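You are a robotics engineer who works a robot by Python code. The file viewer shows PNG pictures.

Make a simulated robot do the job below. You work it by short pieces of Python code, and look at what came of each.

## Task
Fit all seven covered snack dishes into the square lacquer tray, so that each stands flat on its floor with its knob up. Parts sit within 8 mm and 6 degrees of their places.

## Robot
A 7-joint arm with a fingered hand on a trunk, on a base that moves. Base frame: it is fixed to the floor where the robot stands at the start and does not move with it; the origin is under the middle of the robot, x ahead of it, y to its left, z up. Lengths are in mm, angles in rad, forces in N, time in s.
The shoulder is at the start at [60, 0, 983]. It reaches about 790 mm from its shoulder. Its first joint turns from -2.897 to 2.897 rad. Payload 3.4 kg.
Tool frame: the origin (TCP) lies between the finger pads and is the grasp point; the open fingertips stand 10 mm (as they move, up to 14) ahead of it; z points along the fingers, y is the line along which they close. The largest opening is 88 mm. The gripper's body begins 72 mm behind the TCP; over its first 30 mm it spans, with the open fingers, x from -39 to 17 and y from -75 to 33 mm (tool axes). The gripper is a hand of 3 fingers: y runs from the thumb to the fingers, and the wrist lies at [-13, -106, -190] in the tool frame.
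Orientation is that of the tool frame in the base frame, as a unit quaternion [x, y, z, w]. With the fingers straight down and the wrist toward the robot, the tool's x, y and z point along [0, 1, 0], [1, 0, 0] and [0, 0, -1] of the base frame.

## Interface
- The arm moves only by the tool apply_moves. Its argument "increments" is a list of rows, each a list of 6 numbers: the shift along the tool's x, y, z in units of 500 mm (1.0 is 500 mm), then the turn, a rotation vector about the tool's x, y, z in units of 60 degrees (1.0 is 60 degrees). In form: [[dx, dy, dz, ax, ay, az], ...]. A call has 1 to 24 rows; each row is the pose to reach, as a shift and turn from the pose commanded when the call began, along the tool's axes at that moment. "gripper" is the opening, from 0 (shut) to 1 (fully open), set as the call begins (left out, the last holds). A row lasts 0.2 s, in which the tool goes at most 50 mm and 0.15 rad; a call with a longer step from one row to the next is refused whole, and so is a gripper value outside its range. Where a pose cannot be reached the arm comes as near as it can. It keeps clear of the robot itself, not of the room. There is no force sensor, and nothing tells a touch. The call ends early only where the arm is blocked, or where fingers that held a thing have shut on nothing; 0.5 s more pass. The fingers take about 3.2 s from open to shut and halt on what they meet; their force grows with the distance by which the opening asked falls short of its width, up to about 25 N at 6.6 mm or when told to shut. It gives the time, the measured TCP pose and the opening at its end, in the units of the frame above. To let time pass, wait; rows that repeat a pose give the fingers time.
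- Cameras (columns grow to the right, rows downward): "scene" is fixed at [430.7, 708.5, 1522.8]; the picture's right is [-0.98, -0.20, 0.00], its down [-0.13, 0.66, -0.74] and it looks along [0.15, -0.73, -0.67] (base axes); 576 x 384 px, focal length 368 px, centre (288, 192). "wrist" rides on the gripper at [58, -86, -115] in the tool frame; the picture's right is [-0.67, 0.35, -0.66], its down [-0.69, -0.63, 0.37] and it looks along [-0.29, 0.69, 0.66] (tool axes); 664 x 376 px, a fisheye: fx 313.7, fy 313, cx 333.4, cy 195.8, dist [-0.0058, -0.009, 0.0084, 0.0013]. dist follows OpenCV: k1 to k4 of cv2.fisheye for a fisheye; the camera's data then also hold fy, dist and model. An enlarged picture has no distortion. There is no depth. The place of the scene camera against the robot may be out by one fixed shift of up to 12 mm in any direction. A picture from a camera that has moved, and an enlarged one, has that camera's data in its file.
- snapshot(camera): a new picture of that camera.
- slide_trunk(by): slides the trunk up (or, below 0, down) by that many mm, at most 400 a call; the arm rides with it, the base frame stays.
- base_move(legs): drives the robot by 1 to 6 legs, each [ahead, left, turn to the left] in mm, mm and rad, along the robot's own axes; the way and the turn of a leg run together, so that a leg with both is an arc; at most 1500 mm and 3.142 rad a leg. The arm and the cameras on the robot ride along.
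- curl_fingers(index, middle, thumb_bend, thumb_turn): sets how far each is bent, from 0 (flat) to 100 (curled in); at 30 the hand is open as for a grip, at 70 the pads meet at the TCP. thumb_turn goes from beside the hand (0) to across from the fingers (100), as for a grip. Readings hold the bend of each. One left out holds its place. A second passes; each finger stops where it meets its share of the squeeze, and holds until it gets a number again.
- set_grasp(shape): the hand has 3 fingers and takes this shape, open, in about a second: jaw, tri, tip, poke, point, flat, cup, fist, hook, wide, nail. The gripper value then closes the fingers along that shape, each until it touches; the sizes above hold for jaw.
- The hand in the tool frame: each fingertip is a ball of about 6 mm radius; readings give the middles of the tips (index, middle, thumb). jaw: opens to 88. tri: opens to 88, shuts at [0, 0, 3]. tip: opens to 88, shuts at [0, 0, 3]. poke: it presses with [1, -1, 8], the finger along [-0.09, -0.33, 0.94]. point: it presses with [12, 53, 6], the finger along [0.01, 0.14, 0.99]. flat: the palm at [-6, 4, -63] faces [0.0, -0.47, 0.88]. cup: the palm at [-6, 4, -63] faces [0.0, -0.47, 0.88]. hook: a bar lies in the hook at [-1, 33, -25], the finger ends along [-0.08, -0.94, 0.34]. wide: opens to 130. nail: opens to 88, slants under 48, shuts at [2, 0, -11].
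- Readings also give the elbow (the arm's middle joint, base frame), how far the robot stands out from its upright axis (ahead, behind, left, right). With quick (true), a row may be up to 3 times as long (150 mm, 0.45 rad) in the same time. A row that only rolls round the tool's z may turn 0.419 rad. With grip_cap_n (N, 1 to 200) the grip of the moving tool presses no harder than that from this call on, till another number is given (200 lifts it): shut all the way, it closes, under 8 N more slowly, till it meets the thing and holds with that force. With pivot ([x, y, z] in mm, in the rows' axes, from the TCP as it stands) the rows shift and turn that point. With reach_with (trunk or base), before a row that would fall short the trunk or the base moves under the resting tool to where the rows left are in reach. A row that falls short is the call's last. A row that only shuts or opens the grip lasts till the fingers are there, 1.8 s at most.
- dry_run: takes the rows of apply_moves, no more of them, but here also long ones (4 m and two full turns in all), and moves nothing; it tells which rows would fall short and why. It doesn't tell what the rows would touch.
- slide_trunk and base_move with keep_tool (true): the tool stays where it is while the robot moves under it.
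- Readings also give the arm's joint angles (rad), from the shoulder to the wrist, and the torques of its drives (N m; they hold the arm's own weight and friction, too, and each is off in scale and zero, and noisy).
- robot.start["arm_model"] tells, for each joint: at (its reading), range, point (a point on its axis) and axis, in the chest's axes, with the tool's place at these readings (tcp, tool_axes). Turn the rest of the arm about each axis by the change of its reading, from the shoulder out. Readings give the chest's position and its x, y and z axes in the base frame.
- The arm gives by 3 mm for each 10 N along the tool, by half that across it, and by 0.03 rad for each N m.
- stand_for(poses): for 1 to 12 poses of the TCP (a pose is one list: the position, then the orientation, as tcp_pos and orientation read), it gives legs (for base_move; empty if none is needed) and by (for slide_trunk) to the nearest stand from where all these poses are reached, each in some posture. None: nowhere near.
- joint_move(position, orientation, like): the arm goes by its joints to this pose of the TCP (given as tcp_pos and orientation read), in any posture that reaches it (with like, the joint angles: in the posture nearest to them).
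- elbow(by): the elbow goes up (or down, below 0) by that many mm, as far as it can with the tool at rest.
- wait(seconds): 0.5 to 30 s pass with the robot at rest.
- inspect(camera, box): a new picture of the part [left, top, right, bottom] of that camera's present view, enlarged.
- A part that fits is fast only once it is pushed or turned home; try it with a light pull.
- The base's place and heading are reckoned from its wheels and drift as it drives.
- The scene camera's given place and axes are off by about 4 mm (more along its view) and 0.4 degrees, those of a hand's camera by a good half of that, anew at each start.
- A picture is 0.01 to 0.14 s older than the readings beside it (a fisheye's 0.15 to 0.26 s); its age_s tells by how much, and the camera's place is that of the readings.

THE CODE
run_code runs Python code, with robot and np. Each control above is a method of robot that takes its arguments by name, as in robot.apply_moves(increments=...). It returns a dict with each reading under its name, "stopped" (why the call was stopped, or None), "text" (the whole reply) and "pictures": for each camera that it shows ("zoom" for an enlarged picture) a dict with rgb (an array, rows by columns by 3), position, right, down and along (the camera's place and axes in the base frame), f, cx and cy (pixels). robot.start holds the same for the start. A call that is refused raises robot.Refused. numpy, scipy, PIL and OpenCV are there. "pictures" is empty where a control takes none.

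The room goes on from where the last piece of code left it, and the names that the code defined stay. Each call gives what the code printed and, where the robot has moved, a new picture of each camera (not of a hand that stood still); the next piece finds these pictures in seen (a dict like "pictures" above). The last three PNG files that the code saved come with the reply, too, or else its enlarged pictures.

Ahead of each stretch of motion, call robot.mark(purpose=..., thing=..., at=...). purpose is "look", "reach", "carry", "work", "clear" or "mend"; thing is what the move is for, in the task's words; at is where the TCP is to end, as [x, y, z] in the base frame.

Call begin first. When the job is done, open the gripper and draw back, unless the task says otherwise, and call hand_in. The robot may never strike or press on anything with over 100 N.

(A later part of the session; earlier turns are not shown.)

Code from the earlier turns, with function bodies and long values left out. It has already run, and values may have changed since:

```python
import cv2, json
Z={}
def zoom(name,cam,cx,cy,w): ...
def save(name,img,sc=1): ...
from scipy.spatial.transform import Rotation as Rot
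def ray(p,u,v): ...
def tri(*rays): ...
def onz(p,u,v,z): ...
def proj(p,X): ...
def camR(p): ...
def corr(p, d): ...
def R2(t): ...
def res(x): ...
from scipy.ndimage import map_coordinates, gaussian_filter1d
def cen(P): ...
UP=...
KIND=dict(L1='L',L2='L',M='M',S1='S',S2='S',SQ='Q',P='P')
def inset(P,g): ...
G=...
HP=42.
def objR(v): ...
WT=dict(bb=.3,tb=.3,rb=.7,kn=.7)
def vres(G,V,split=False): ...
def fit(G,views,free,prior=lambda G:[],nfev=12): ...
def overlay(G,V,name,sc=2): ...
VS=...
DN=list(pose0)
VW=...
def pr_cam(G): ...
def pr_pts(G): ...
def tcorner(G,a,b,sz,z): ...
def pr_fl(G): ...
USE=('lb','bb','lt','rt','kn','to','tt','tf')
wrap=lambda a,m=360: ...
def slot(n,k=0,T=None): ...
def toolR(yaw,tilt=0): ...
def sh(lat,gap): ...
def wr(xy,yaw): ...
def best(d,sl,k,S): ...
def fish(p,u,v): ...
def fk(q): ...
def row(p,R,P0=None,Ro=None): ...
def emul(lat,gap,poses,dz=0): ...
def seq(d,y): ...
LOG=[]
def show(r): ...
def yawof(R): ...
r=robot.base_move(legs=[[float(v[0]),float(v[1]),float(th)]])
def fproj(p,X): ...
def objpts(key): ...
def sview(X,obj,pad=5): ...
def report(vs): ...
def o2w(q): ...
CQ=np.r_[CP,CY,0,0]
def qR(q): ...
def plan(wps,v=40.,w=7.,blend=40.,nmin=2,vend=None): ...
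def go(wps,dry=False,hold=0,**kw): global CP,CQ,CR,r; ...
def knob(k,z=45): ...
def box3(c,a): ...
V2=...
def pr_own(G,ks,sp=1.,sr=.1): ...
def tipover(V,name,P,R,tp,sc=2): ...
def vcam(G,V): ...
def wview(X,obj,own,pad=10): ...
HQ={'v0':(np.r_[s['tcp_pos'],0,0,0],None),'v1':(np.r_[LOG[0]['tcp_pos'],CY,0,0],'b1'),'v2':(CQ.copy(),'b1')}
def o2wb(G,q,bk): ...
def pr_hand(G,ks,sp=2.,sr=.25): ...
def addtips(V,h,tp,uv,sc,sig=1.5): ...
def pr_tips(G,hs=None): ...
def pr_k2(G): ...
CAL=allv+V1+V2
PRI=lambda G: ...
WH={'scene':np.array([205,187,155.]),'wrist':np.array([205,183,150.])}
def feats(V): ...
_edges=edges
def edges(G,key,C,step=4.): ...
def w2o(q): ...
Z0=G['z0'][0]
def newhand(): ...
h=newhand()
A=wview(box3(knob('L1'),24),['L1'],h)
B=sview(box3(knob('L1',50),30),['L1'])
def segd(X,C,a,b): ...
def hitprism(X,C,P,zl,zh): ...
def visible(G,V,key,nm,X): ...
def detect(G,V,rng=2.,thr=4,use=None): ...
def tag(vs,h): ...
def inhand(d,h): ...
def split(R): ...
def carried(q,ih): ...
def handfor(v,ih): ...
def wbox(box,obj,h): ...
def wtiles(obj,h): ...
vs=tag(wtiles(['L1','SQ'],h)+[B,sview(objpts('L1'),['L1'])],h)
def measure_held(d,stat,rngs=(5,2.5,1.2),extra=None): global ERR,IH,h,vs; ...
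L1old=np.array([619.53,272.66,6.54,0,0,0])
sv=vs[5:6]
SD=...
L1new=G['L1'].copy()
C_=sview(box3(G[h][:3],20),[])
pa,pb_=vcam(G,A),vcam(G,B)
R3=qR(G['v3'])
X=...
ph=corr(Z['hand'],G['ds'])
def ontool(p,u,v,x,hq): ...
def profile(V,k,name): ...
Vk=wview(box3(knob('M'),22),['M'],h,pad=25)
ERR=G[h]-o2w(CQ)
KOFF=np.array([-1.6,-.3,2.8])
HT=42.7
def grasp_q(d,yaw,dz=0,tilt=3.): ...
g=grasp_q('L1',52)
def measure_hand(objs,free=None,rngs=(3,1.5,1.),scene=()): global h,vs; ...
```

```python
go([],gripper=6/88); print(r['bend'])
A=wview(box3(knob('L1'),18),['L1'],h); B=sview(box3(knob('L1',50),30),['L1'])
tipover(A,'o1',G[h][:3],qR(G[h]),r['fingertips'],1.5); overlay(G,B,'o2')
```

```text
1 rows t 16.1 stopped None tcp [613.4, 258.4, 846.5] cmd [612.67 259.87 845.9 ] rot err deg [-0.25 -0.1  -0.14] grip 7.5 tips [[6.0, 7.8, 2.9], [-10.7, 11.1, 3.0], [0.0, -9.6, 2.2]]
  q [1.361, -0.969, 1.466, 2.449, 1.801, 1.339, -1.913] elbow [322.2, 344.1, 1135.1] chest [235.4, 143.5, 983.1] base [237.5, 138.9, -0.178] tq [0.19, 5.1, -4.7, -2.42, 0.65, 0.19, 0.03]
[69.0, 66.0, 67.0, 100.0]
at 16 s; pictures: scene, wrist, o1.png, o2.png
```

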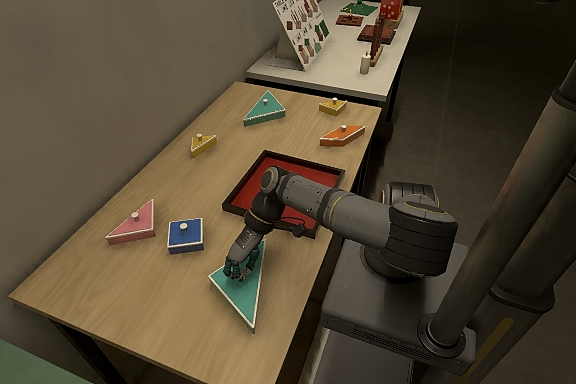

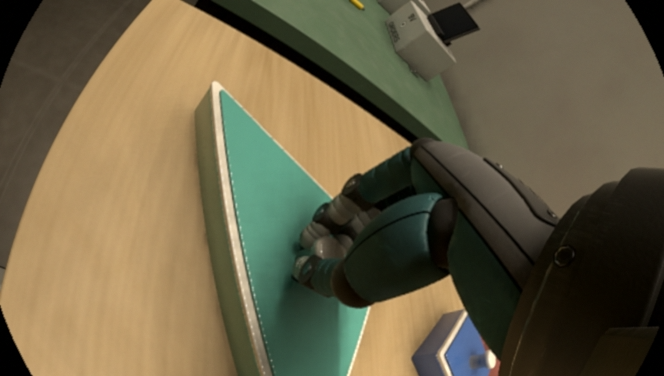

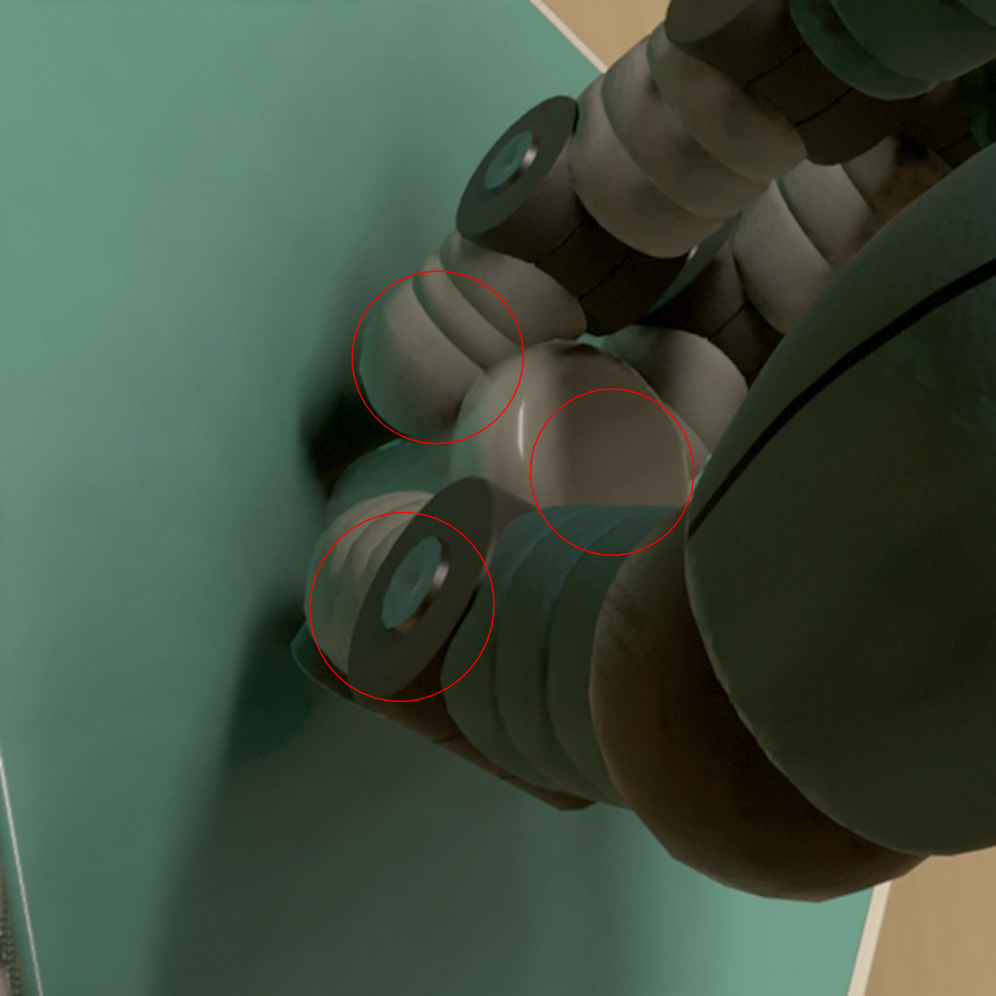

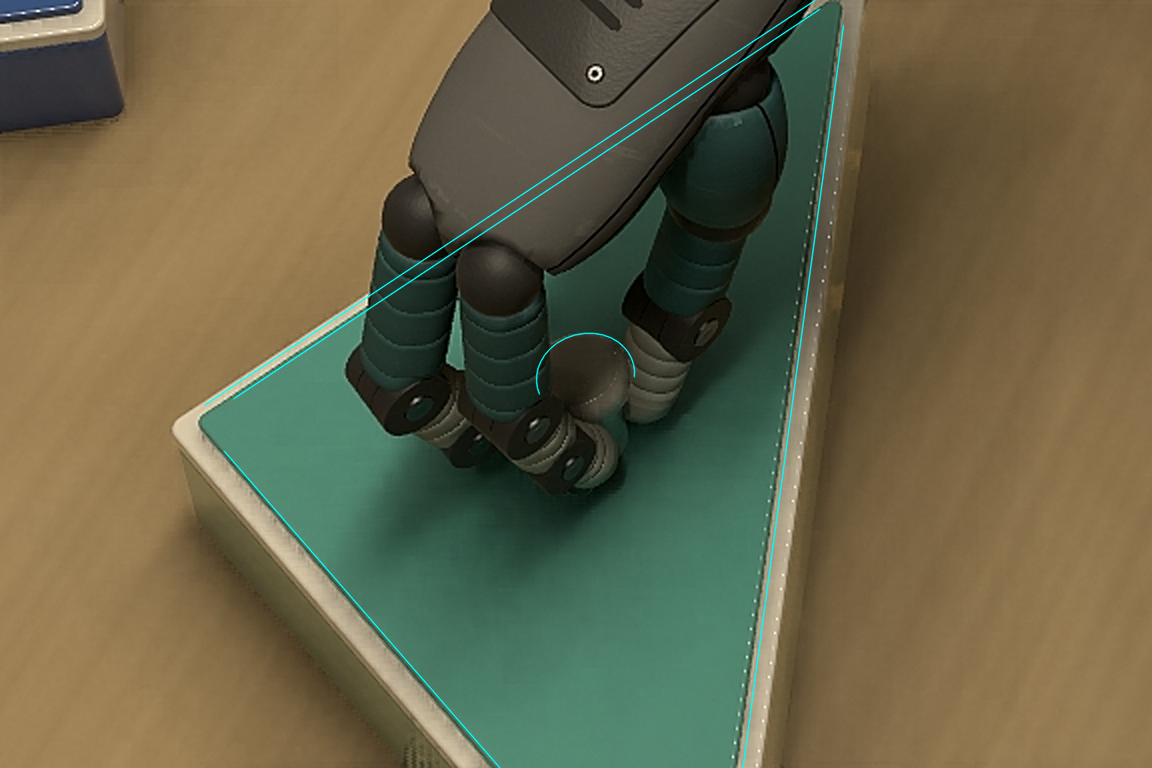

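```python
ERR=G[h]-o2w(CQ); ERR[3:]=0
e=measure_hand(['L1','SQ'],{'L1':[0,1,2]},scene=['L1']); print(G['L1']); IH=inhand('L1',h); print(IH[0])
def cur(): return o2w(CQ)+ERR
robot.mark(purpose='carry',thing='large green snack dish (left)',at=[599,23,854])
go([cur()+[0,0,5,0,0,0]],v=5)
e=measure_held('L1',['SQ']); report(vs); overlay(G,vs[1],'o1',1.5); overlay(G,vs[5],'o2')
```

```text
fit 0.3 hand err [ 1.04 -0.45 -2.36  0.5  -0.05 -0.22] sd [0.19 0.18 0.28 0.06 0.13 0.08]
[616.6  261.01   7.75   0.     0.     0.  ]
[-2.07  1.45  1.93]
3 rows t 17.4 stopped None tcp [615.3, 259.2, 851.2] cmd [612.67 259.87 850.9 ] rot err deg [-0.25 -0.1  -0.14] grip 7.4 tips [[4.7, 9.2, 3.4], [-10.7, 11.1, 3.0], [0.0, -9.6, 2.2]]
  q [1.358, -0.963, 1.449, 2.438, 1.785, 1.342, -1.899] elbow [320.7, 343.8, 1134.4] chest [235.6, 143.5, 983.1] base [237.5, 138.9, -0.178] tq [0.21, 5.38, -5.01, -2.63, 0.76, 0.36, 0.04]
fit 0.32 L1 [617.71 262.32   7.12   7.79  -0.11   2.87] pred [616.31 261.65   7.25   7.47   0.07   0.24] sd [0.1  0.24 0.03 0.45 0.15 0.14] 
 hand err [ 3.36 -3.66 -2.47  1.46  0.39  0.05] sd [0.28 0.23 0.39 0.08 0.15 0.13] inhand [ 1.56  4.49 -0.79]
wrist L1.lb1:-0.98(23) L1.bb1:-0.43(3)
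wrist L1.lb1:0.08(22) L1.bb1:-0.53(13)
wrist L1.lt2:0.09(12) L1.rt2:0.14(11) SQ.lb2:0.18(12) SQ.bb2:-0.23(16) SQ.lb3:-0.10(4) SQ.bb3:0.25(4)
wrist 
wrist L1.bb1:-0.81(10)
scene L1.lb0:0.00(37) L1.lb1:0.03(55) L1.lt2:-0.00(8) L1.rt2:0.02(10) L1.kn:-0.09(4) SQ.lt1:-0.00(10) SQ.rt1:0.09(10) SQ.lb2:0.04(16) SQ.bb2:0.55(16) SQ.lb3:0.13(7)
scene L1.lb0:0.07(24) L1.lb1:-0.00(41) L1.lt2:-0.10(8) L1.rt2:-0.04(9) L1.kn:0.04(9) SQ.lb2:-0.01(13) SQ.bb2:0.59(16)
scene L1.lb0:0.01(32) L1.lb1:-0.00(24)
scene L1.lb1:0.04(27) L1.lt2:-0.08(7) L1.rt2:0.07(6) L1.kn:0.20(8)
at 17 s; pictures: scene, wrist, o1.png, o2.png
```

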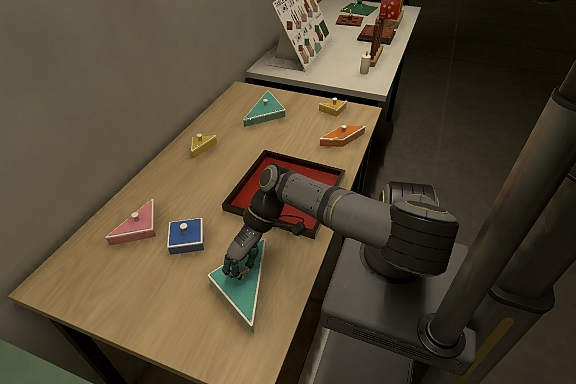

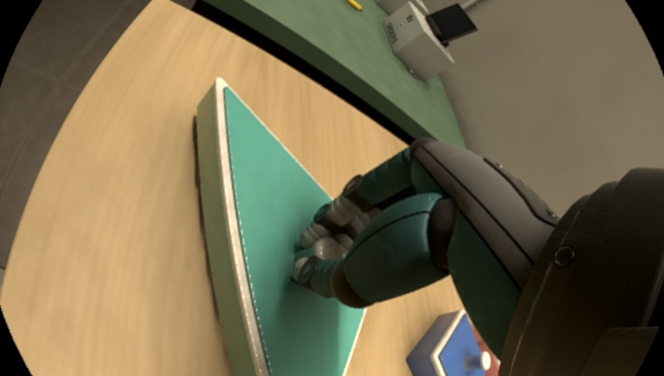

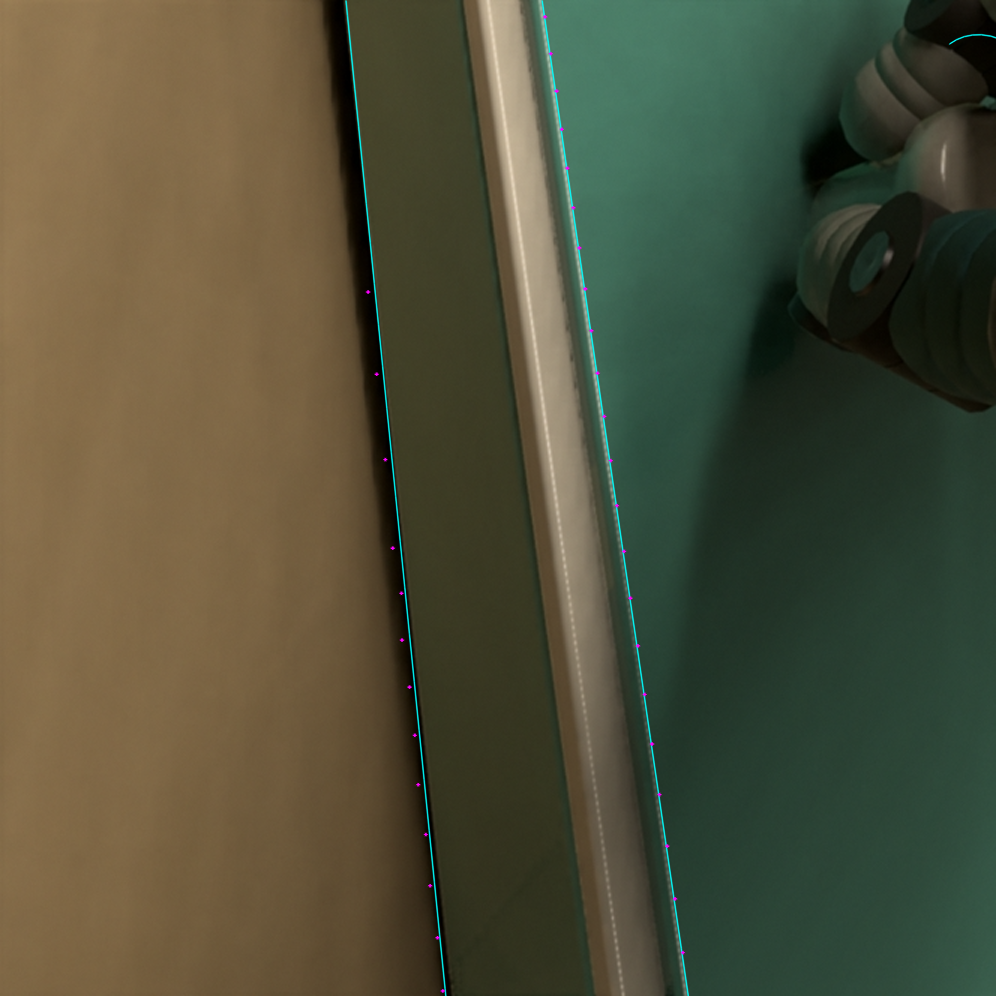

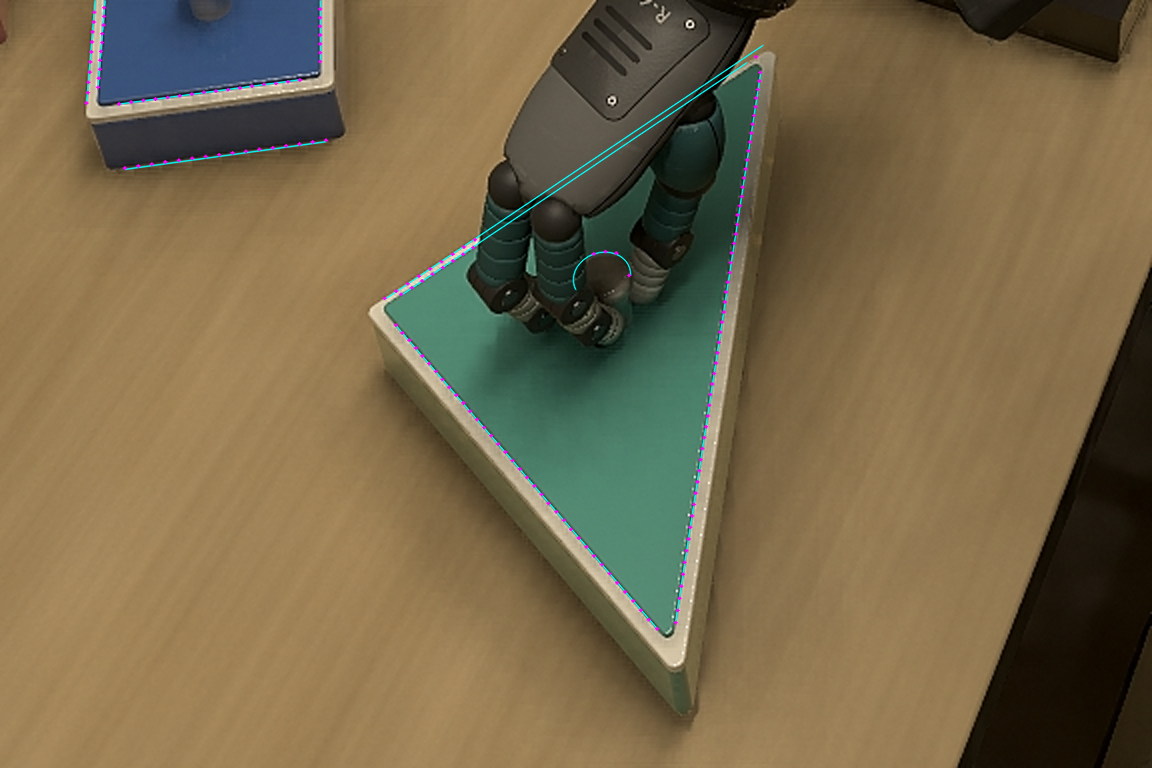

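```python
from scipy.ndimage import grey_opening
LIDC={}
for k,V in dict(L1=VS['L1a'],L2=VS['L2'],SQ=VS['SQ'],M=VS['M'],S1=VS['S1'],S2=VS['S2'],P=VS['P']).items():
    v=L1old if k=='L1' else G[k]; u=proj(vcam(G,V),np.r_[v[:2]+[0,12],Z0+33])[0].astype(int); c=V['p']['rgb'][u[1]-1:u[1]+2,u[0]-1:u[0]+2].reshape(-1,3).mean(0); LIDC[k]=c/c.sum()
print(LIDC)
import inspect as _i
def edges(G,key,C,step=4.):
    if key[0]=='T': return _edges(G,key,C)
    out={}; z0=G['z0'][0]; v=G[key]; name=key.split('_')[0]; R=objR(v); c=np.array([v[0],v[1],z0+v[3]+HP]); Cl=R.T@(C-c)+[0,0,HP]
    U=UP[KIND[name]]*G['S'][0]; n=len(U); U0=UP[KIND[name]]*240; W=lambda P:(P-[0,0,HP])@R.T+c
    I={'g':inset(U,G['g'][0]),'gl':inset(U,G['gl'][0])}
    def L(g,i,z,rb=0):
        P,E,N=I[g]; a,b=P[i]+E[i]*7,P[(i+1)%n]-E[i]*7
        m=int((np.linalg.norm(U0[i]-U0[(i+1)%n])-20)/step); Q=a+(b-a)*np.linspace(0,1,m)[:,None]; Q=np.c_[Q,np.full(m,z)]
        if rb:
            d=np.array([(Cl[:2]-a)@N[i],Cl[2]-z]); d/=np.linalg.norm(d); nn=np.array([d[1],-d[0]]); Q=Q+np.r_[N[i]*rb*(nn[0]-1),rb*(nn[1]-1)]
        return W(Q),np.tile(R@np.r_[E[i],0],(m,1))
    P,E,N=I['gl']
    for i in range(n):
        f=((Cl[:2]-P[i])@N[i])/(Cl[2]-30)
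        if f>0.03:
            out[f'lb{i}']=(*L('gl',i,G['hr'][0]),'k',1)
            if f>0.35: out[f'bb{i}']=(*L('g',i,0.),'r' if name in('L1','L2','SQ') else 'w',1)
        elif f<-0.05:
            out[f'lt{i}']=(*L('gl',i,G['hl'][0],.7),'k',1)
            if f>-1.05: out[f'rt{i}']=(*L('g',i,G['hr'][0],.7),'w',-1)
    d=Cl-[0,0,G['hk'][0]]; d/=np.linalg.norm(d); e1=np.cross([0,0,1],d); e1/=np.linalg.norm(e1); e2=np.cross(d,e1)
    a=np.radians(np.linspace(-15,195,22))[:,None]; nn=np.cos(a)*e1+np.sin(a)*e2; tt=-np.sin(a)*e1+np.cos(a)*e2
    hh=nn*[1,1,0]; hh/=np.linalg.norm(hh,axis=1)[:,None]
    out['kn']=(W(np.r_[0,0,G['hk'][0]-G['rk'][0]]+hh*(G['Rk'][0]-G['rk'][0])+nn*G['rk'][0]),tt@R.T,'w',-1)
    return out
def _detect(G,V,rng=2.0,thr=4,use=None):
    p=vcam(G,V)
    if 'im' not in V: V['im']=cv2.GaussianBlur(V['p']['rgb'].astype(np.float32),(0,0),V.get('sig',.7))
    im=V['im']; H,Wd=im.shape[:2]; obs=[]
    for key in V['obj']:
        for nm,(X,T,ft,pol) in edges(G,key,p['position']).items():
            if use and nm[:2] not in use: continue
            if nm[:2]=='bb' and (abs(G[key][3])>.01): continue
            dep=(X-p['position'])@p['along']; u=proj(p,X); ok=(dep>15)&(u[:,0]>3)&(u[:,0]<Wd-3)&(u[:,1]>3)&(u[:,1]<H-3)
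            if ok.sum()<3: continue
            idx=np.where(ok)[0]; u=u[idx]; t=proj(p,X[idx]+T[idx]*.1)-u; t/=np.linalg.norm(t,axis=1)[:,None]; nr=np.c_[-t[:,1],t[:,0]]
            ppm=p['f']/dep[idx].mean(); sg=max(.5,.16*ppm); Rr=max(rng*ppm,2.5); mg=1.6*ppm+2; ss=np.arange(-Rr-mg,Rr+mg+.01,.25)
            Q=(u[:,None]+nr[:,None]*ss[None,:,None]-.5).astype(np.float32)
            c=sum(cv2.remap(im,Q[...,0]+np.float32(a*ppm)*t[:,:1].astype(np.float32),Q[...,1]+np.float32(a*ppm)*t[:,1:].astype(np.float32),cv2.INTER_LINEAR,borderMode=cv2.BORDER_REPLICATE) for a in((-1,-.5,0,.5,1) if nm!='kn' else(0,)*5))/5
            if ft=='k':
                w=WH[V['cam']]/WH[V['cam']].sum(); l=LIDC[key.split('_')[0]]; al=np.clip((c/(c.sum(2,keepdims=True)+1)-l)@(w-l)/((w-l)@(w-l)),0,1)
                lum=c.min(2); pr=.6*al+.4*al*lum/(lum.max(1,keepdims=True)+5)
                if nm[:2]=='lb': pr=grey_opening(pr,size=(1,int(4*1.3*ppm)|1))
            else:
                lum=c.min(2) if ft=='w' else c[...,0]; pr=lum/(lum.max(1,keepdims=True)+10)
            gr=gaussian_filter1d(pr,4*sg,axis=1,order=1,mode='nearest')*4*pol*2.5*np.hypot(sg,1.); gr[:,abs(ss)>Rr]=-9
            j=gr.argmax(1); ar=np.arange(len(j)); pos=u+nr*ss[j][:,None]
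            ok=(abs(ss[j])<Rr-.6)&(gr.max(1)>.1)&(pos.min(1)>2)&(pos[:,0]<Wd-2)&(pos[:,1]<H-2)
            if ok.sum()<3: continue
            a,b,c_=gr[ar,j-1],gr[ar,j],gr[ar,j+1]; sp=ss[j]+.125*(a-c_)/(a-2*b+c_-1e-9)
            obs.append(dict(key=key,nm=nm,idx=idx[ok],u=(u+nr*sp[:,None])[ok],n=nr[ok],ppm=ppm))
    V['obs']=obs; V['C']=p['position'].copy()
def vres(G,V,split=False):
    p=vcam(G,V); cache={}; r=[]
    for ob in V['obs']:
        if ob['key'] not in cache: cache[ob['key']]=edges(G,ob['key'],V['C'])
        e=cache[ob['key']].get(ob['nm'])
        d=((proj(p,e[0][ob['idx']])-ob['u'])*ob['n']).sum(1) if e else np.zeros(len(ob['idx']))
        r.append(d/ob['ppm'] if split else d/np.hypot(.3,.15*ob['ppm'])*WT.get(ob['nm'][:2],1))
    return r if split else (np.concatenate(r) if r else np.zeros(0))
def fit(G,views,free,prior=lambda G:[],nfev=10,c=1.5):
    fl=[(k,list(range(len(G[k]))) if ix is None else list(ix)) for k,ix in free.items()]
    def put(x):
        H=dict(G);i=0
        for k,ix in fl: H[k]=G[k].astype(float).copy(); H[k][ix]=x[i:i+len(ix)]; i+=len(ix)
        return H
    x=np.concatenate([G[k][ix] for k,ix in fl]).astype(float); own=[k for k,ix in fl for _ in ix]
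    objs=set(k for V in views for k in V['obj'])|set(HQ); we=np.concatenate([np.full(len(ob['idx']),min(.5,6/len(ob['idx']))) for V in views for ob in V['obs']]+[np.zeros(0)])
    for it in range(nfev):
        H=put(x); r0=[vres(H,V) for V in views]; p0=np.array(prior(H),float); r=np.concatenate(r0+[p0]); J=np.zeros((len(r),len(x)))
        for i,k in enumerate(own):
            y=x.copy(); y[i]+=1e-3; H=put(y)
            J[:,i]=(np.concatenate([a if (k in objs and k not in V['obj'] and k!=V.get('own')) or k[0]=='b' or (k=='ds' and V['cam']!='scene') or (k=='dw' and V['cam']=='scene') else vres(H,V) for V,a in zip(views,r0)]+[np.array(prior(H),float)])-r)/1e-3
        w=1/(1+(r/c)**2); w[len(we):]=1; w[:len(we)]*=we
        A=J.T@(J*w[:,None])+1e-4*np.eye(len(x)); dx=-np.linalg.solve(A,J.T@(w*r)); x=x+dx
        if abs(dx).max()<.02: break
    G.update(put(x)); sd=np.sqrt(np.diag(np.linalg.inv(A))); SD={};i=0
    for k,ix in fl: SD[k]=sd[i:i+len(ix)]; i+=len(ix)
    return np.median(abs(r)),SD
IH0=np.array([-2.3,1.,4.2])
def solve_held(d,rngs=(7,4,2,1.),extra=None):
    global IH
    v0=G[d].copy(); fr={h:None,d:None}; fr.update(extra or {}); x0={k:G[k].copy() for k in (extra or {})}
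    for rng in rngs:
        for V in vs: detect(G,V,rng,use=USE if rng<3 else('lb','lt','to','tt','tf'))
        m,SD=fit(G,vs,fr,lambda G:list((G[h]-o2w(CQ)-ERR)/[1,1,1,.2,.2,.2])+list((qR(G[h]).T@(np.r_[G[d][:2],Z0+G[d][3]+HP]-G[h][:3])-IH0)/1.)+list(wrap(G[d]-v0)[[2,4,5]]/4)+[a for k in x0 for a in (G[k]-x0[k])/2],c=1.5*rng)
    IH=inhand(d,h); e=G[h]-o2w(CQ)
    print('fit',round(m,2),d,G[d],'pred',v0,'sd',SD[d],'\n hand err',e,'sd',SD[h],'inhand',IH[0],'corner z',objpts(d)[:len(UP[KIND[d]]),2]-Z0); return e
G[h]=o2w(CQ)+ERR; G['L1']=np.array([616.6,261,7.6,4,0,2.])
solve_held('L1'); report(vs); overlay(G,vs[0],'o1',1.5); overlay(G,vs[1],'o2',1.5); overlay(G,vs[2],'o3',1.5)
```

```text
{'L1': array([0.25, 0.41, 0.34]), 'L2': array([0.25, 0.41, 0.34]), 'SQ': array([0.22, 0.32, 0.46]), 'M': array([0.47, 0.27, 0.26]), 'S1': array([0.51, 0.4 , 0.1 ]), 'S2': array([0.5 , 0.39, 0.11]), 'P': array([0.59, 0.31, 0.1 ])}
fit 0.41 L1 [618.61 260.06   7.19   3.68   1.1    1.78] pred [616.6 261.    7.6   4.    0.    2. ] sd [0.09 0.19 0.04 0.35 0.12 0.12] 
 hand err [ 1.7  -1.48 -1.37  0.61  0.01  0.33] sd [0.17 0.25 0.39 0.08 0.14 0.11] inhand [-3.14  2.23  4.25] corner z [1.47 7.52 2.13]
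wrist L1.lt0:-0.00(23) L1.lb1:0.02(21)
wrist L1.lb1:-0.00(22)
wrist L1.lt2:-0.00(12) L1.rt2:0.05(12) SQ.lb2:0.03(13) SQ.bb2:-0.04(15) SQ.lb3:0.16(4) SQ.bb3:-0.64(4)
wrist L1.lt0:0.02(10)
wrist 
scene L1.lb0:-0.04(37) L1.lb1:0.04(55) L1.lt2:0.11(8) L1.rt2:-0.04(11) L1.kn:-0.52(5) SQ.lt1:0.24(10) SQ.rt1:0.10(10) SQ.lb2:0.24(16) SQ.bb2:0.81(16) SQ.lb3:0.24(7)
scene L1.lb0:0.00(25) L1.lb1:-0.02(45) L1.lt2:-0.01(8) L1.rt2:-0.04(9) L1.kn:-0.21(5) SQ.lb2:0.21(16)
scene L1.lb0:-0.10(32) L1.lb1:-0.15(24)
scene L1.lb1:0.05(27) L1.lt2:-0.01(7) L1.rt2:-0.06(8) L1.kn:-0.22(5)
at 17 s; pictures: o1.png, o2.png, o3.png
```

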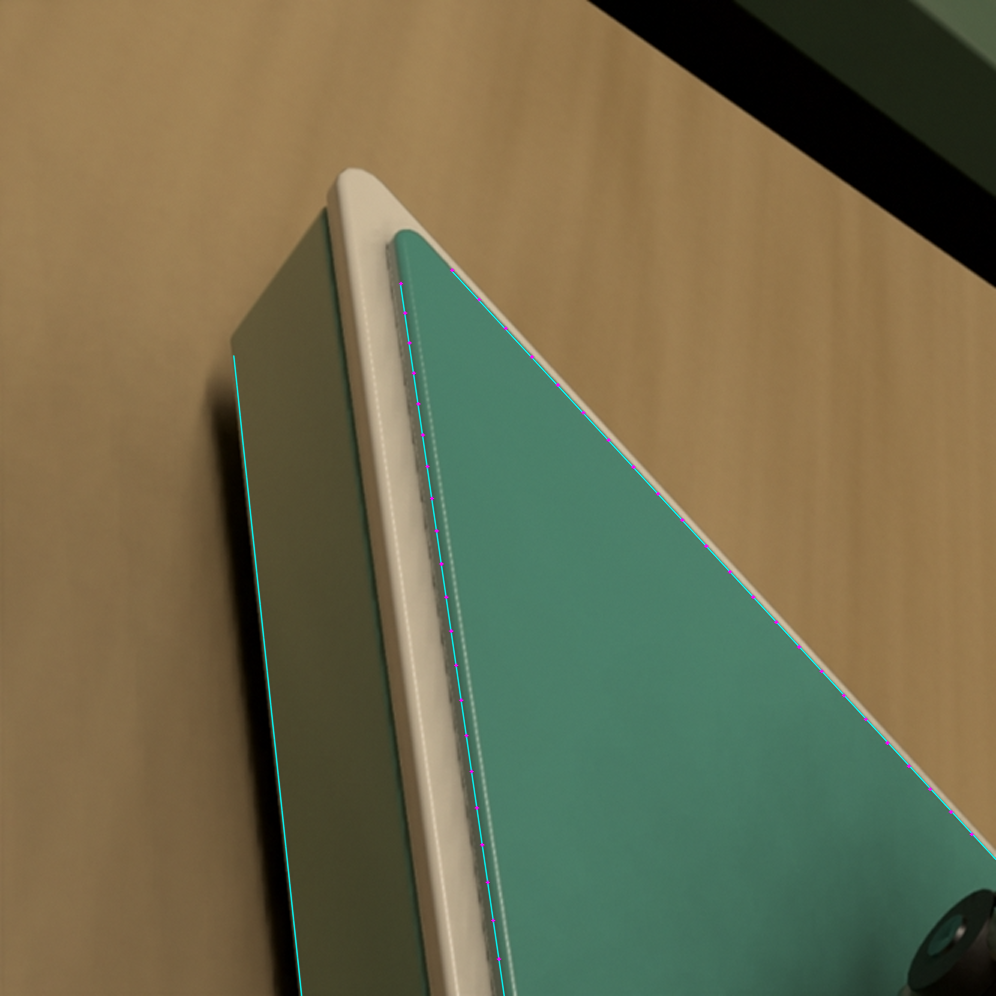

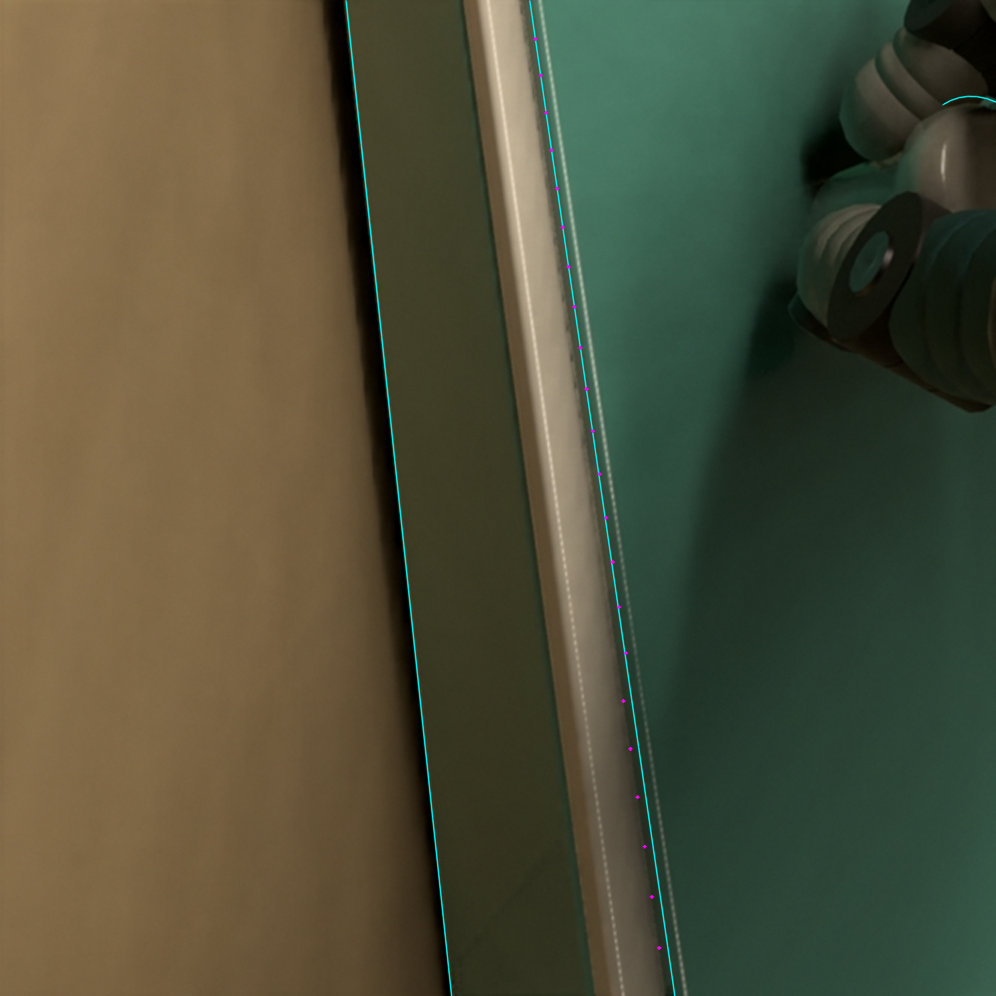

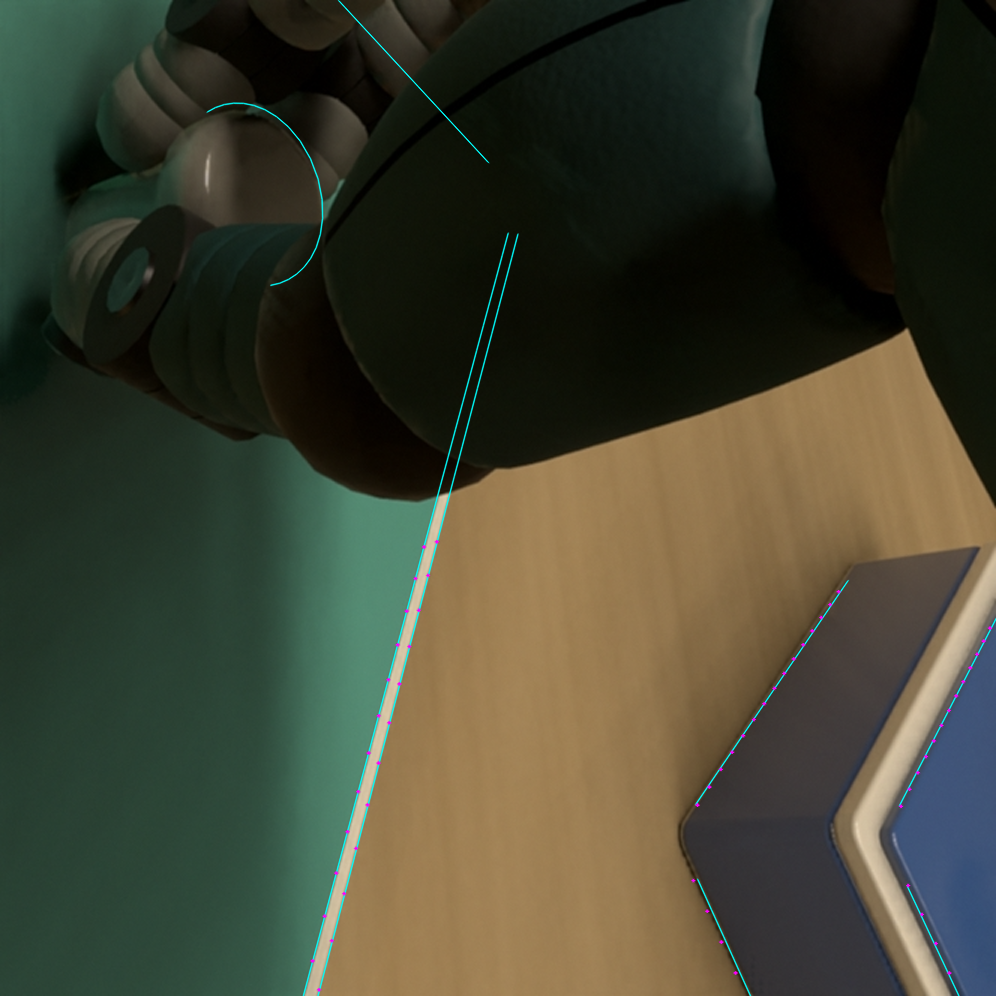

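```python
def _detect(G,V,rng=2.0,thr=4,use=None):
    p=vcam(G,V)
    if 'im' not in V: V['im']=cv2.GaussianBlur(V['p']['rgb'].astype(np.float32),(0,0),V.get('sig',.7))
    im=V['im']; H,Wd=im.shape[:2]; obs=[]
    for key in V['obj']:
        for nm,(X,T,ft,pol) in edges(G,key,p['position']).items():
            if use and nm[:2] not in use: continue
            if nm[:2]=='bb' and (abs(G[key][3])>.01): continue
            dep=(X-p['position'])@p['along']; u=proj(p,X); ok=(dep>15)&(u[:,0]>3)&(u[:,0]<Wd-3)&(u[:,1]>3)&(u[:,1]<H-3)
            if ok.sum()<3: continue
            idx=np.where(ok)[0]; u=u[idx]; t=proj(p,X[idx]+T[idx]*.1)-u; t/=np.linalg.norm(t,axis=1)[:,None]; nr=np.c_[-t[:,1],t[:,0]]
            ppm=p['f']/dep[idx].mean(); sg=max(.5,.16*ppm); Rr=max(rng*ppm,2.5); mg=1.6*ppm+2; ss=np.arange(-Rr-mg,Rr+mg+.01,.25)
            Q=(u[:,None]+nr[:,None]*ss[None,:,None]-.5).astype(np.float32)
            c=sum(cv2.remap(im,Q[...,0]+np.float32(a*ppm)*t[:,:1].astype(np.float32),Q[...,1]+np.float32(a*ppm)*t[:,1:].astype(np.float32),cv2.INTER_LINEAR,borderMode=cv2.BORDER_REPLICATE) for a in((-1,-.5,0,.5,1) if nm!='kn' else(0,)*5))/5
            if ft=='k':
                w=WH[V['cam']]/WH[V['cam']].sum(); l=LIDC[key.split('_')[0]]; al=np.clip((c/(c.sum(2,keepdims=True)+1)-l)@(w-l)/((w-l)@(w-l)),0,1)
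                lum=c.min(2); lum=lum/(lum.max(1,keepdims=True)+5)
                pr=grey_opening(lum*(.7+.3*al),size=(1,int(4*1.3*ppm)|1)) if nm[:2]=='lb' else .3*al+.7*lum*(.7+.3*al)
            else:
                lum=c.min(2) if ft=='w' else c[...,0]; pr=lum/(lum.max(1,keepdims=True)+10)
            gr=gaussian_filter1d(pr,4*sg,axis=1,order=1,mode='nearest')*4*pol*2.5*np.hypot(sg,1.); gr[:,abs(ss)>Rr]=-9
            j=gr.argmax(1); ar=np.arange(len(j)); pos=u+nr*ss[j][:,None]
            ok=(abs(ss[j])<Rr-.6)&(gr.max(1)>.1)&(pos.min(1)>2)&(pos[:,0]<Wd-2)&(pos[:,1]<H-2)
            if ok.sum()<3: continue
            a,b,c_=gr[ar,j-1],gr[ar,j],gr[ar,j+1]; sp=ss[j]+.125*(a-c_)/(a-2*b+c_-1e-9)
            obs.append(dict(key=key,nm=nm,idx=idx[ok],u=(u+nr*sp[:,None])[ok],n=nr[ok],ppm=ppm))
    V['obs']=obs; V['C']=p['position'].copy()
G['L1_0']=L1old.copy()
for k in DN:
    if k!='L1': G[k+'_0']=G[k].copy()
G['T_0']=G['T'].copy()
for V in CAL: V['obj']=[k.split('_')[0]+'_0' for k in V['obj']]
for V in V2: V['hand']=('v2',LOG[1]['fingertips'],None,None); V['live']=[k+'_0' for k in DN]
for V in CAL: detect(G,V,1.,use=USE)
frc={k+'_0':[0,1,2] for k in DN}; frc.update({k:None for k in 'g gl hr hl hk Rk T_0 To Th ds dw z0 Tt Ti Tf v0 v1 v2 b1'.split()}); G['S'][0]=240
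m,SD=fit(G,CAL,frc,lambda G:[a/2 for a in pr_tips(G)]+pr_hand(G,['v0','v1','v2'],1.2,.2)+pr_cam(G)+list(G['b1']/[6,6,.5])); print(m)
for k in frc: print(k,G[k])
for k in DN+['T']:
    if k!='L1': G[k]=G[k+'_0'].copy()
Z0=G['z0'][0]; report(V2)
solve_held('L1',(2,1,1)); report(vs)
def slotpose(sl,dz=0,off=(0,0)):
    t=slot(sl); return np.r_[t[:2]+R2(np.radians(G['T'][2]))@np.array(off),t[2],G['Tf'][0]+dz,0,0]
hq=handfor(slotpose('Lb',30),IH); print(hq,cur())
def mid(x,y,z,yaw):
    v=np.array([x,y,G['L1'][2]+yaw-cur()[3],z,0,0]); return handfor(v,IH)
go([mid(625,255,48,50),mid(660,140,55,0),hq+[3,3,8,3,0,0],hq],dry=True,v=30,w=6,blend=60)
```

```text
0.2759909680511564
L1_0 [619.87 272.8    6.63   0.     0.     0.  ]
SQ_0 [ 794.6   160.99 -113.83    0.      0.      0.  ]
M_0 [929.69 149.36 160.93   0.     0.     0.  ]
S1_0 [ 900.29 -213.41  -25.9     0.      0.      0.  ]
L2_0 [ 746.01 -471.26  171.22    0.      0.      0.  ]
S2_0 [ 498.83 -529.37  111.59    0.      0.      0.  ]
P_0 [ 450.55 -352.88 -125.97    0.      0.      0.  ]
g [0.83]
gl [4.9]
hr [29.77]
hl [32.05]
hk [53.9]
Rk [8.81]
T_0 [583.13 -56.34 -11.55]
To [266.5]
Th [25.67]
ds [ 6.3  -3.94  8.22 -0.88 -0.09  0.18]
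dw [ 1.69 -1.86  0.28 -0.01  0.07  0.03]
z0 [799.33]
Tt [246.59]
Ti [242.34]
Tf [7.81]
v0 [ 263.37 -173.38 1079.88   -0.05    0.11    0.  ]
v1 [ 464.57  -74.41 1079.5    -9.97    0.07   -0.11]
v2 [623.31 280.74 887.09  49.82  -0.28  -0.04]
b1 [1.58 1.64 0.15]
wrist L1_0.lt0:-0.07(22) L1_0.rt0:0.01(20) L1_0.lb1:-0.10(15) L1_0.lt2:-0.29(3) L1_0.rt2:-0.21(3) L1_0.kn:-0.02(12)
wrist L1_0.lt0:-0.02(37) L1_0.rt0:0.03(37) L1_0.lb1:0.71(23) L1_0.bb1:0.26(26) L1_0.kn:-0.03(12)
wrist SQ_0.lt0:0.05(7) SQ_0.lt1:0.10(12) SQ_0.lb2:-0.05(16) SQ_0.bb2:0.94(16) SQ_0.lb3:-0.01(10) SQ_0.bb3:-0.11(10) SQ_0.kn:-0.03(22) M_0.lb0:0.09(22) M_0.bb0:-0.17(9) M_0.lb2:0.04(10) M_0.bb2:-0.35(20)
fit 0.48 L1 [618.53 261.09   7.25   4.9    1.03   1.62] pred [618.61 260.06   7.19   3.68   1.1    1.78] sd [0.09 0.19 0.04 0.35 0.14 0.12] 
 hand err [ 1.9  -0.2  -1.64  0.13 -0.31  0.02] sd [0.17 0.26 0.39 0.08 0.14 0.11] inhand [-2.72  1.6   3.12] corner z [2.9  8.44 3.42]
wrist L1.lt0:-0.04(23) L1.lb1:0.06(21)
wrist L1.lb1:-0.11(22)
wrist L1.lt2:-0.12(12) L1.rt2:0.05(11) SQ.lb2:-0.02(12) SQ.bb2:-0.34(3) SQ.lb3:0.19(4) SQ.bb3:0.06(4)
wrist L1.lt0:0.06(9)
wrist 
scene L1.lb0:-0.13(37) L1.lb1:-0.11(55) L1.lt2:0.04(8) L1.rt2:0.05(10) L1.kn:-0.52(6) SQ.lt1:0.13(10) SQ.rt1:0.09(10) SQ.lb2:0.01(16) SQ.bb2:0.61(16) SQ.lb3:0.20(7)
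scene L1.lb0:-0.06(24) L1.lb1:-0.03(44) L1.lt2:-0.07(8) L1.rt2:0.05(9) L1.kn:-0.22(6) SQ.lb2:-0.01(16) SQ.bb2:0.63(16)
scene L1.lb0:-0.10(32) L1.lb1:-0.15(24)
scene L1.lb1:0.06(26) L1.lt2:-0.06(7) L1.rt2:0.02(7) L1.kn:-0.22(6)
[600.7   25.83 882.08 -56.65  -3.59   0.14] [614.17 261.79 851.02  51.97   2.36  -1.85]
22 every row is in reach
fingertips at the last pose, as now bent (base frame): [[608.0, 18.0, 880.0], [596.0, 9.0, 881.0], [594.0, 31.0, 881.0]]
at 17 s; pictures: scene, wrist
```

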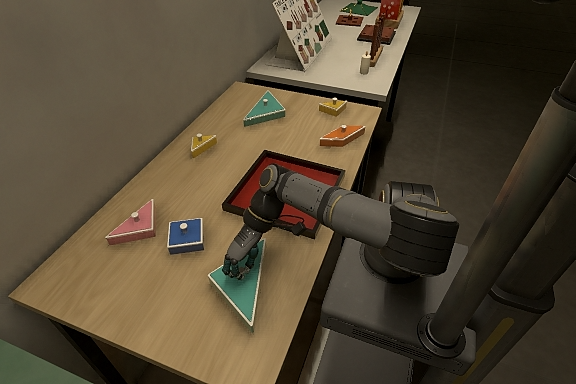

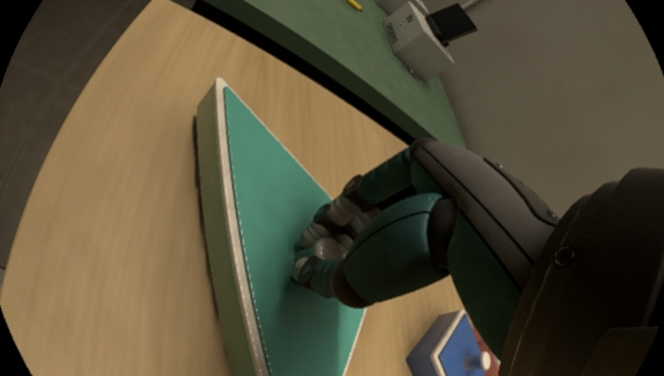

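```python
a0=vs[0]['p']['rgb'].copy(); ih_=IH
r=robot.wait(seconds=2); show(r)
def measure_held(d,stat,rngs=(5,3,1.5,1.),extra=None):
    global h,vs
    h=newhand(); G[d]=carried(G[h],IH)
    vs=wtiles([d]+stat,h)+[sview(objpts(d),[d]+stat)]
    if d[0]=='L': op=objpts(d); vs+=[sview(np.array([op[i+3],(op[i+3]+knob(d))/2]),[d]+stat) for i in range(3)]
    vs=tag(vs,h); return solve_held(d,rngs,extra)
measure_held('L1',['SQ']); print(IH[0]-ih_[0],np.degrees(Rot.from_matrix(IH[1]@ih_[1].T).as_rotvec()))
save('o1',np.clip(128+3*(vs[0]['p']['rgb'].astype(int)-a0),0,255).astype(np.uint8)); overlay(G,V2[1],'o2',1.5)
```

```text
t 19.4 stopped None tcp [615.3, 259.2, 851.2] cmd [612.67 259.87 850.9 ] rot err deg [-0.25 -0.1  -0.14] grip 6.5 tips [[5.1, 7.9, 3.1], [-9.0, 12.1, 3.5], [-0.6, -9.1, 2.6]]
  q [1.358, -0.963, 1.45, 2.438, 1.785, 1.342, -1.899] elbow [320.7, 343.8, 1134.4] chest [235.6, 143.5, 983.1] base [237.5, 138.9, -0.178] tq [0.04, 5.19, -5.01, -2.54, 0.77, 0.36, 0.03]
fit 0.44 L1 [618.76 261.39   5.99   4.63   2.1    2.8 ] pred [617.4  261.5    7.13   6.66   1.35   1.6 ] sd [0.09 0.2  0.04 0.37 0.11 0.11] 
 hand err [ 1.83  1.75 -1.29 -0.47 -0.24 -0.08] sd [0.18 0.25 0.41 0.08 0.15 0.11] inhand [-3.96  0.48  3.7 ] corner z [ 1.18 11.33  1.58]
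[-1.23 -1.12  0.58] [0.07 1.56 0.74]
at 19 s; pictures: scene, wrist, o1.png, o2.png
```

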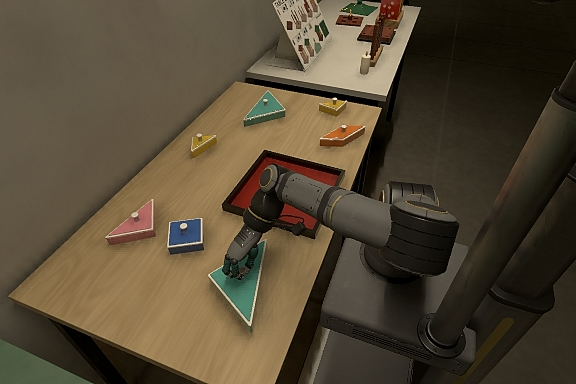

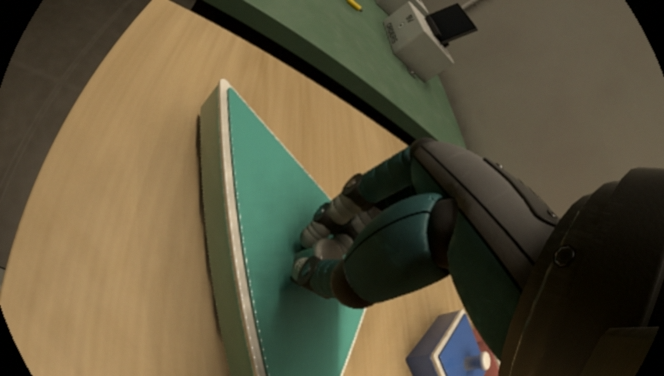

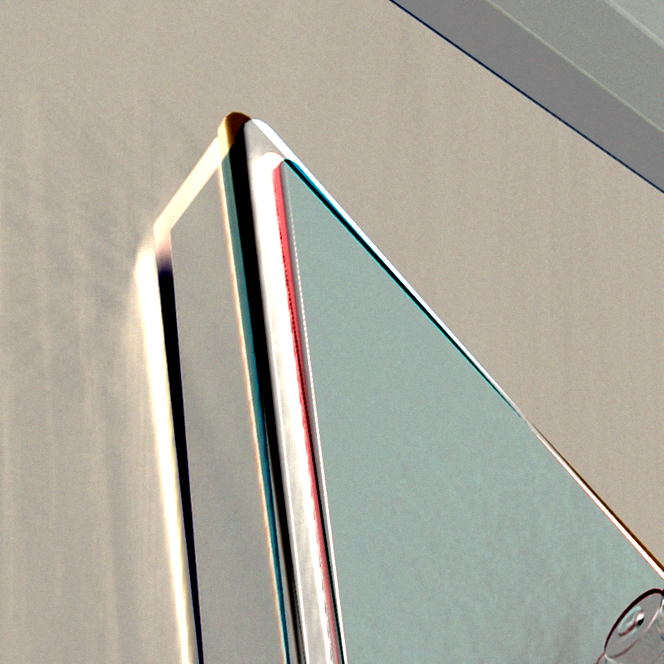

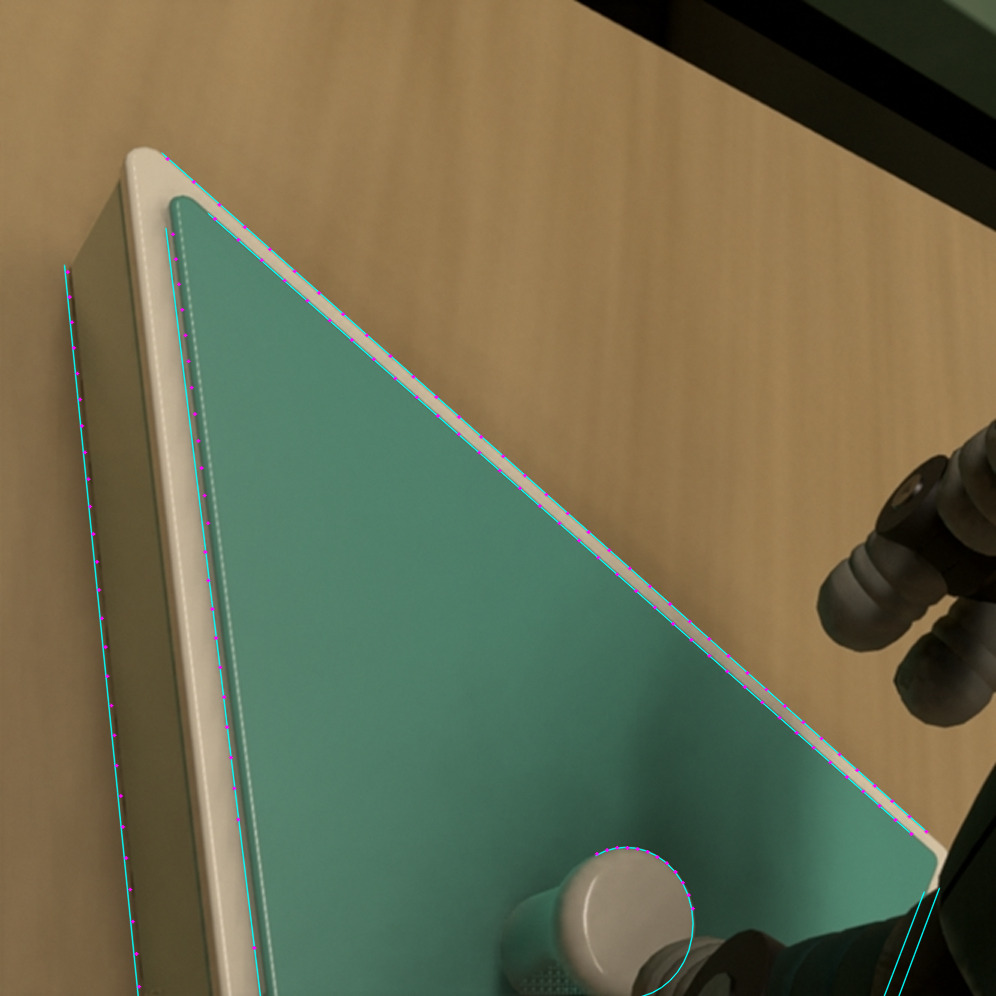

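```python
print(r['bend'])
robot.mark(purpose='mend',thing='large green snack dish (left)',at=[615,261,845])
go([cur()+[0,0,-5,0,0,0]],v=5); print(r['bend'])
def handpic(): return robot.inspect(camera='wrist',box=[280,200,380,300])['pictures']['zoom']
def gam(im,g=.6): im=im.astype(float); return (255*np.clip(im/np.percentile(im,99.5),0,1)**g).astype(np.uint8)
HP0=handpic()
r=robot.curl_fingers(index=67,middle=67,thumb_bend=67); show(r); print(r['bend'],r['shape'])
HP1=handpic(); save('o1',np.hstack([gam(HP0['rgb']),gam(HP1['rgb'])]))
B=sview(box3(knob('L1',50),30),['L1']); save('o2',gam(B['p']['rgb'][100:290,160:400]),5)
```

```text
[69.0, 65.0, 68.0, 100.0]
3 rows t 20.7 stopped None tcp [613.9, 260.7, 846.4] cmd [612.67 259.87 845.9 ] rot err deg [-0.28 -0.2  -0.25] grip 6.6 tips [[5.1, 7.9, 3.1], [-10.7, 10.9, 2.0], [-0.4, -9.2, 2.8]]
  q [1.365, -0.963, 1.468, 2.443, 1.799, 1.335, -1.911] elbow [319.7, 346.3, 1133.2] chest [235.3, 143.5, 983.1] base [237.5, 138.9, -0.178] tq [0.19, 4.79, -4.03, -1.79, 0.43, 0.08, -0.02]
[68.0, 65.0, 67.0, 100.0]
t 21.6 stopped None tcp [614.1, 260.6, 846.3] cmd [612.67 259.87 845.9 ] rot err deg [-0.28 -0.2  -0.25] grip 7.5 tips [[3.6, 9.7, 3.3], [-10.2, 8.8, 2.8], [0.0, -12.2, 3.3]]
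  q [1.365, -0.963, 1.468, 2.442, 1.799, 1.335, -1.911] elbow [322.6, 344.4, 1134.6] chest [235.4, 143.5, 983.1] base [237.5, 138.9, -0.178] tq [0.51, 4.72, -3.87, -1.44, 0.2, 0.18, -0.03]
[67.0, 68.0, 67.0, 100.0] fingers
at 22 s; pictures: scene, wrist, o1.png, o2.png
```

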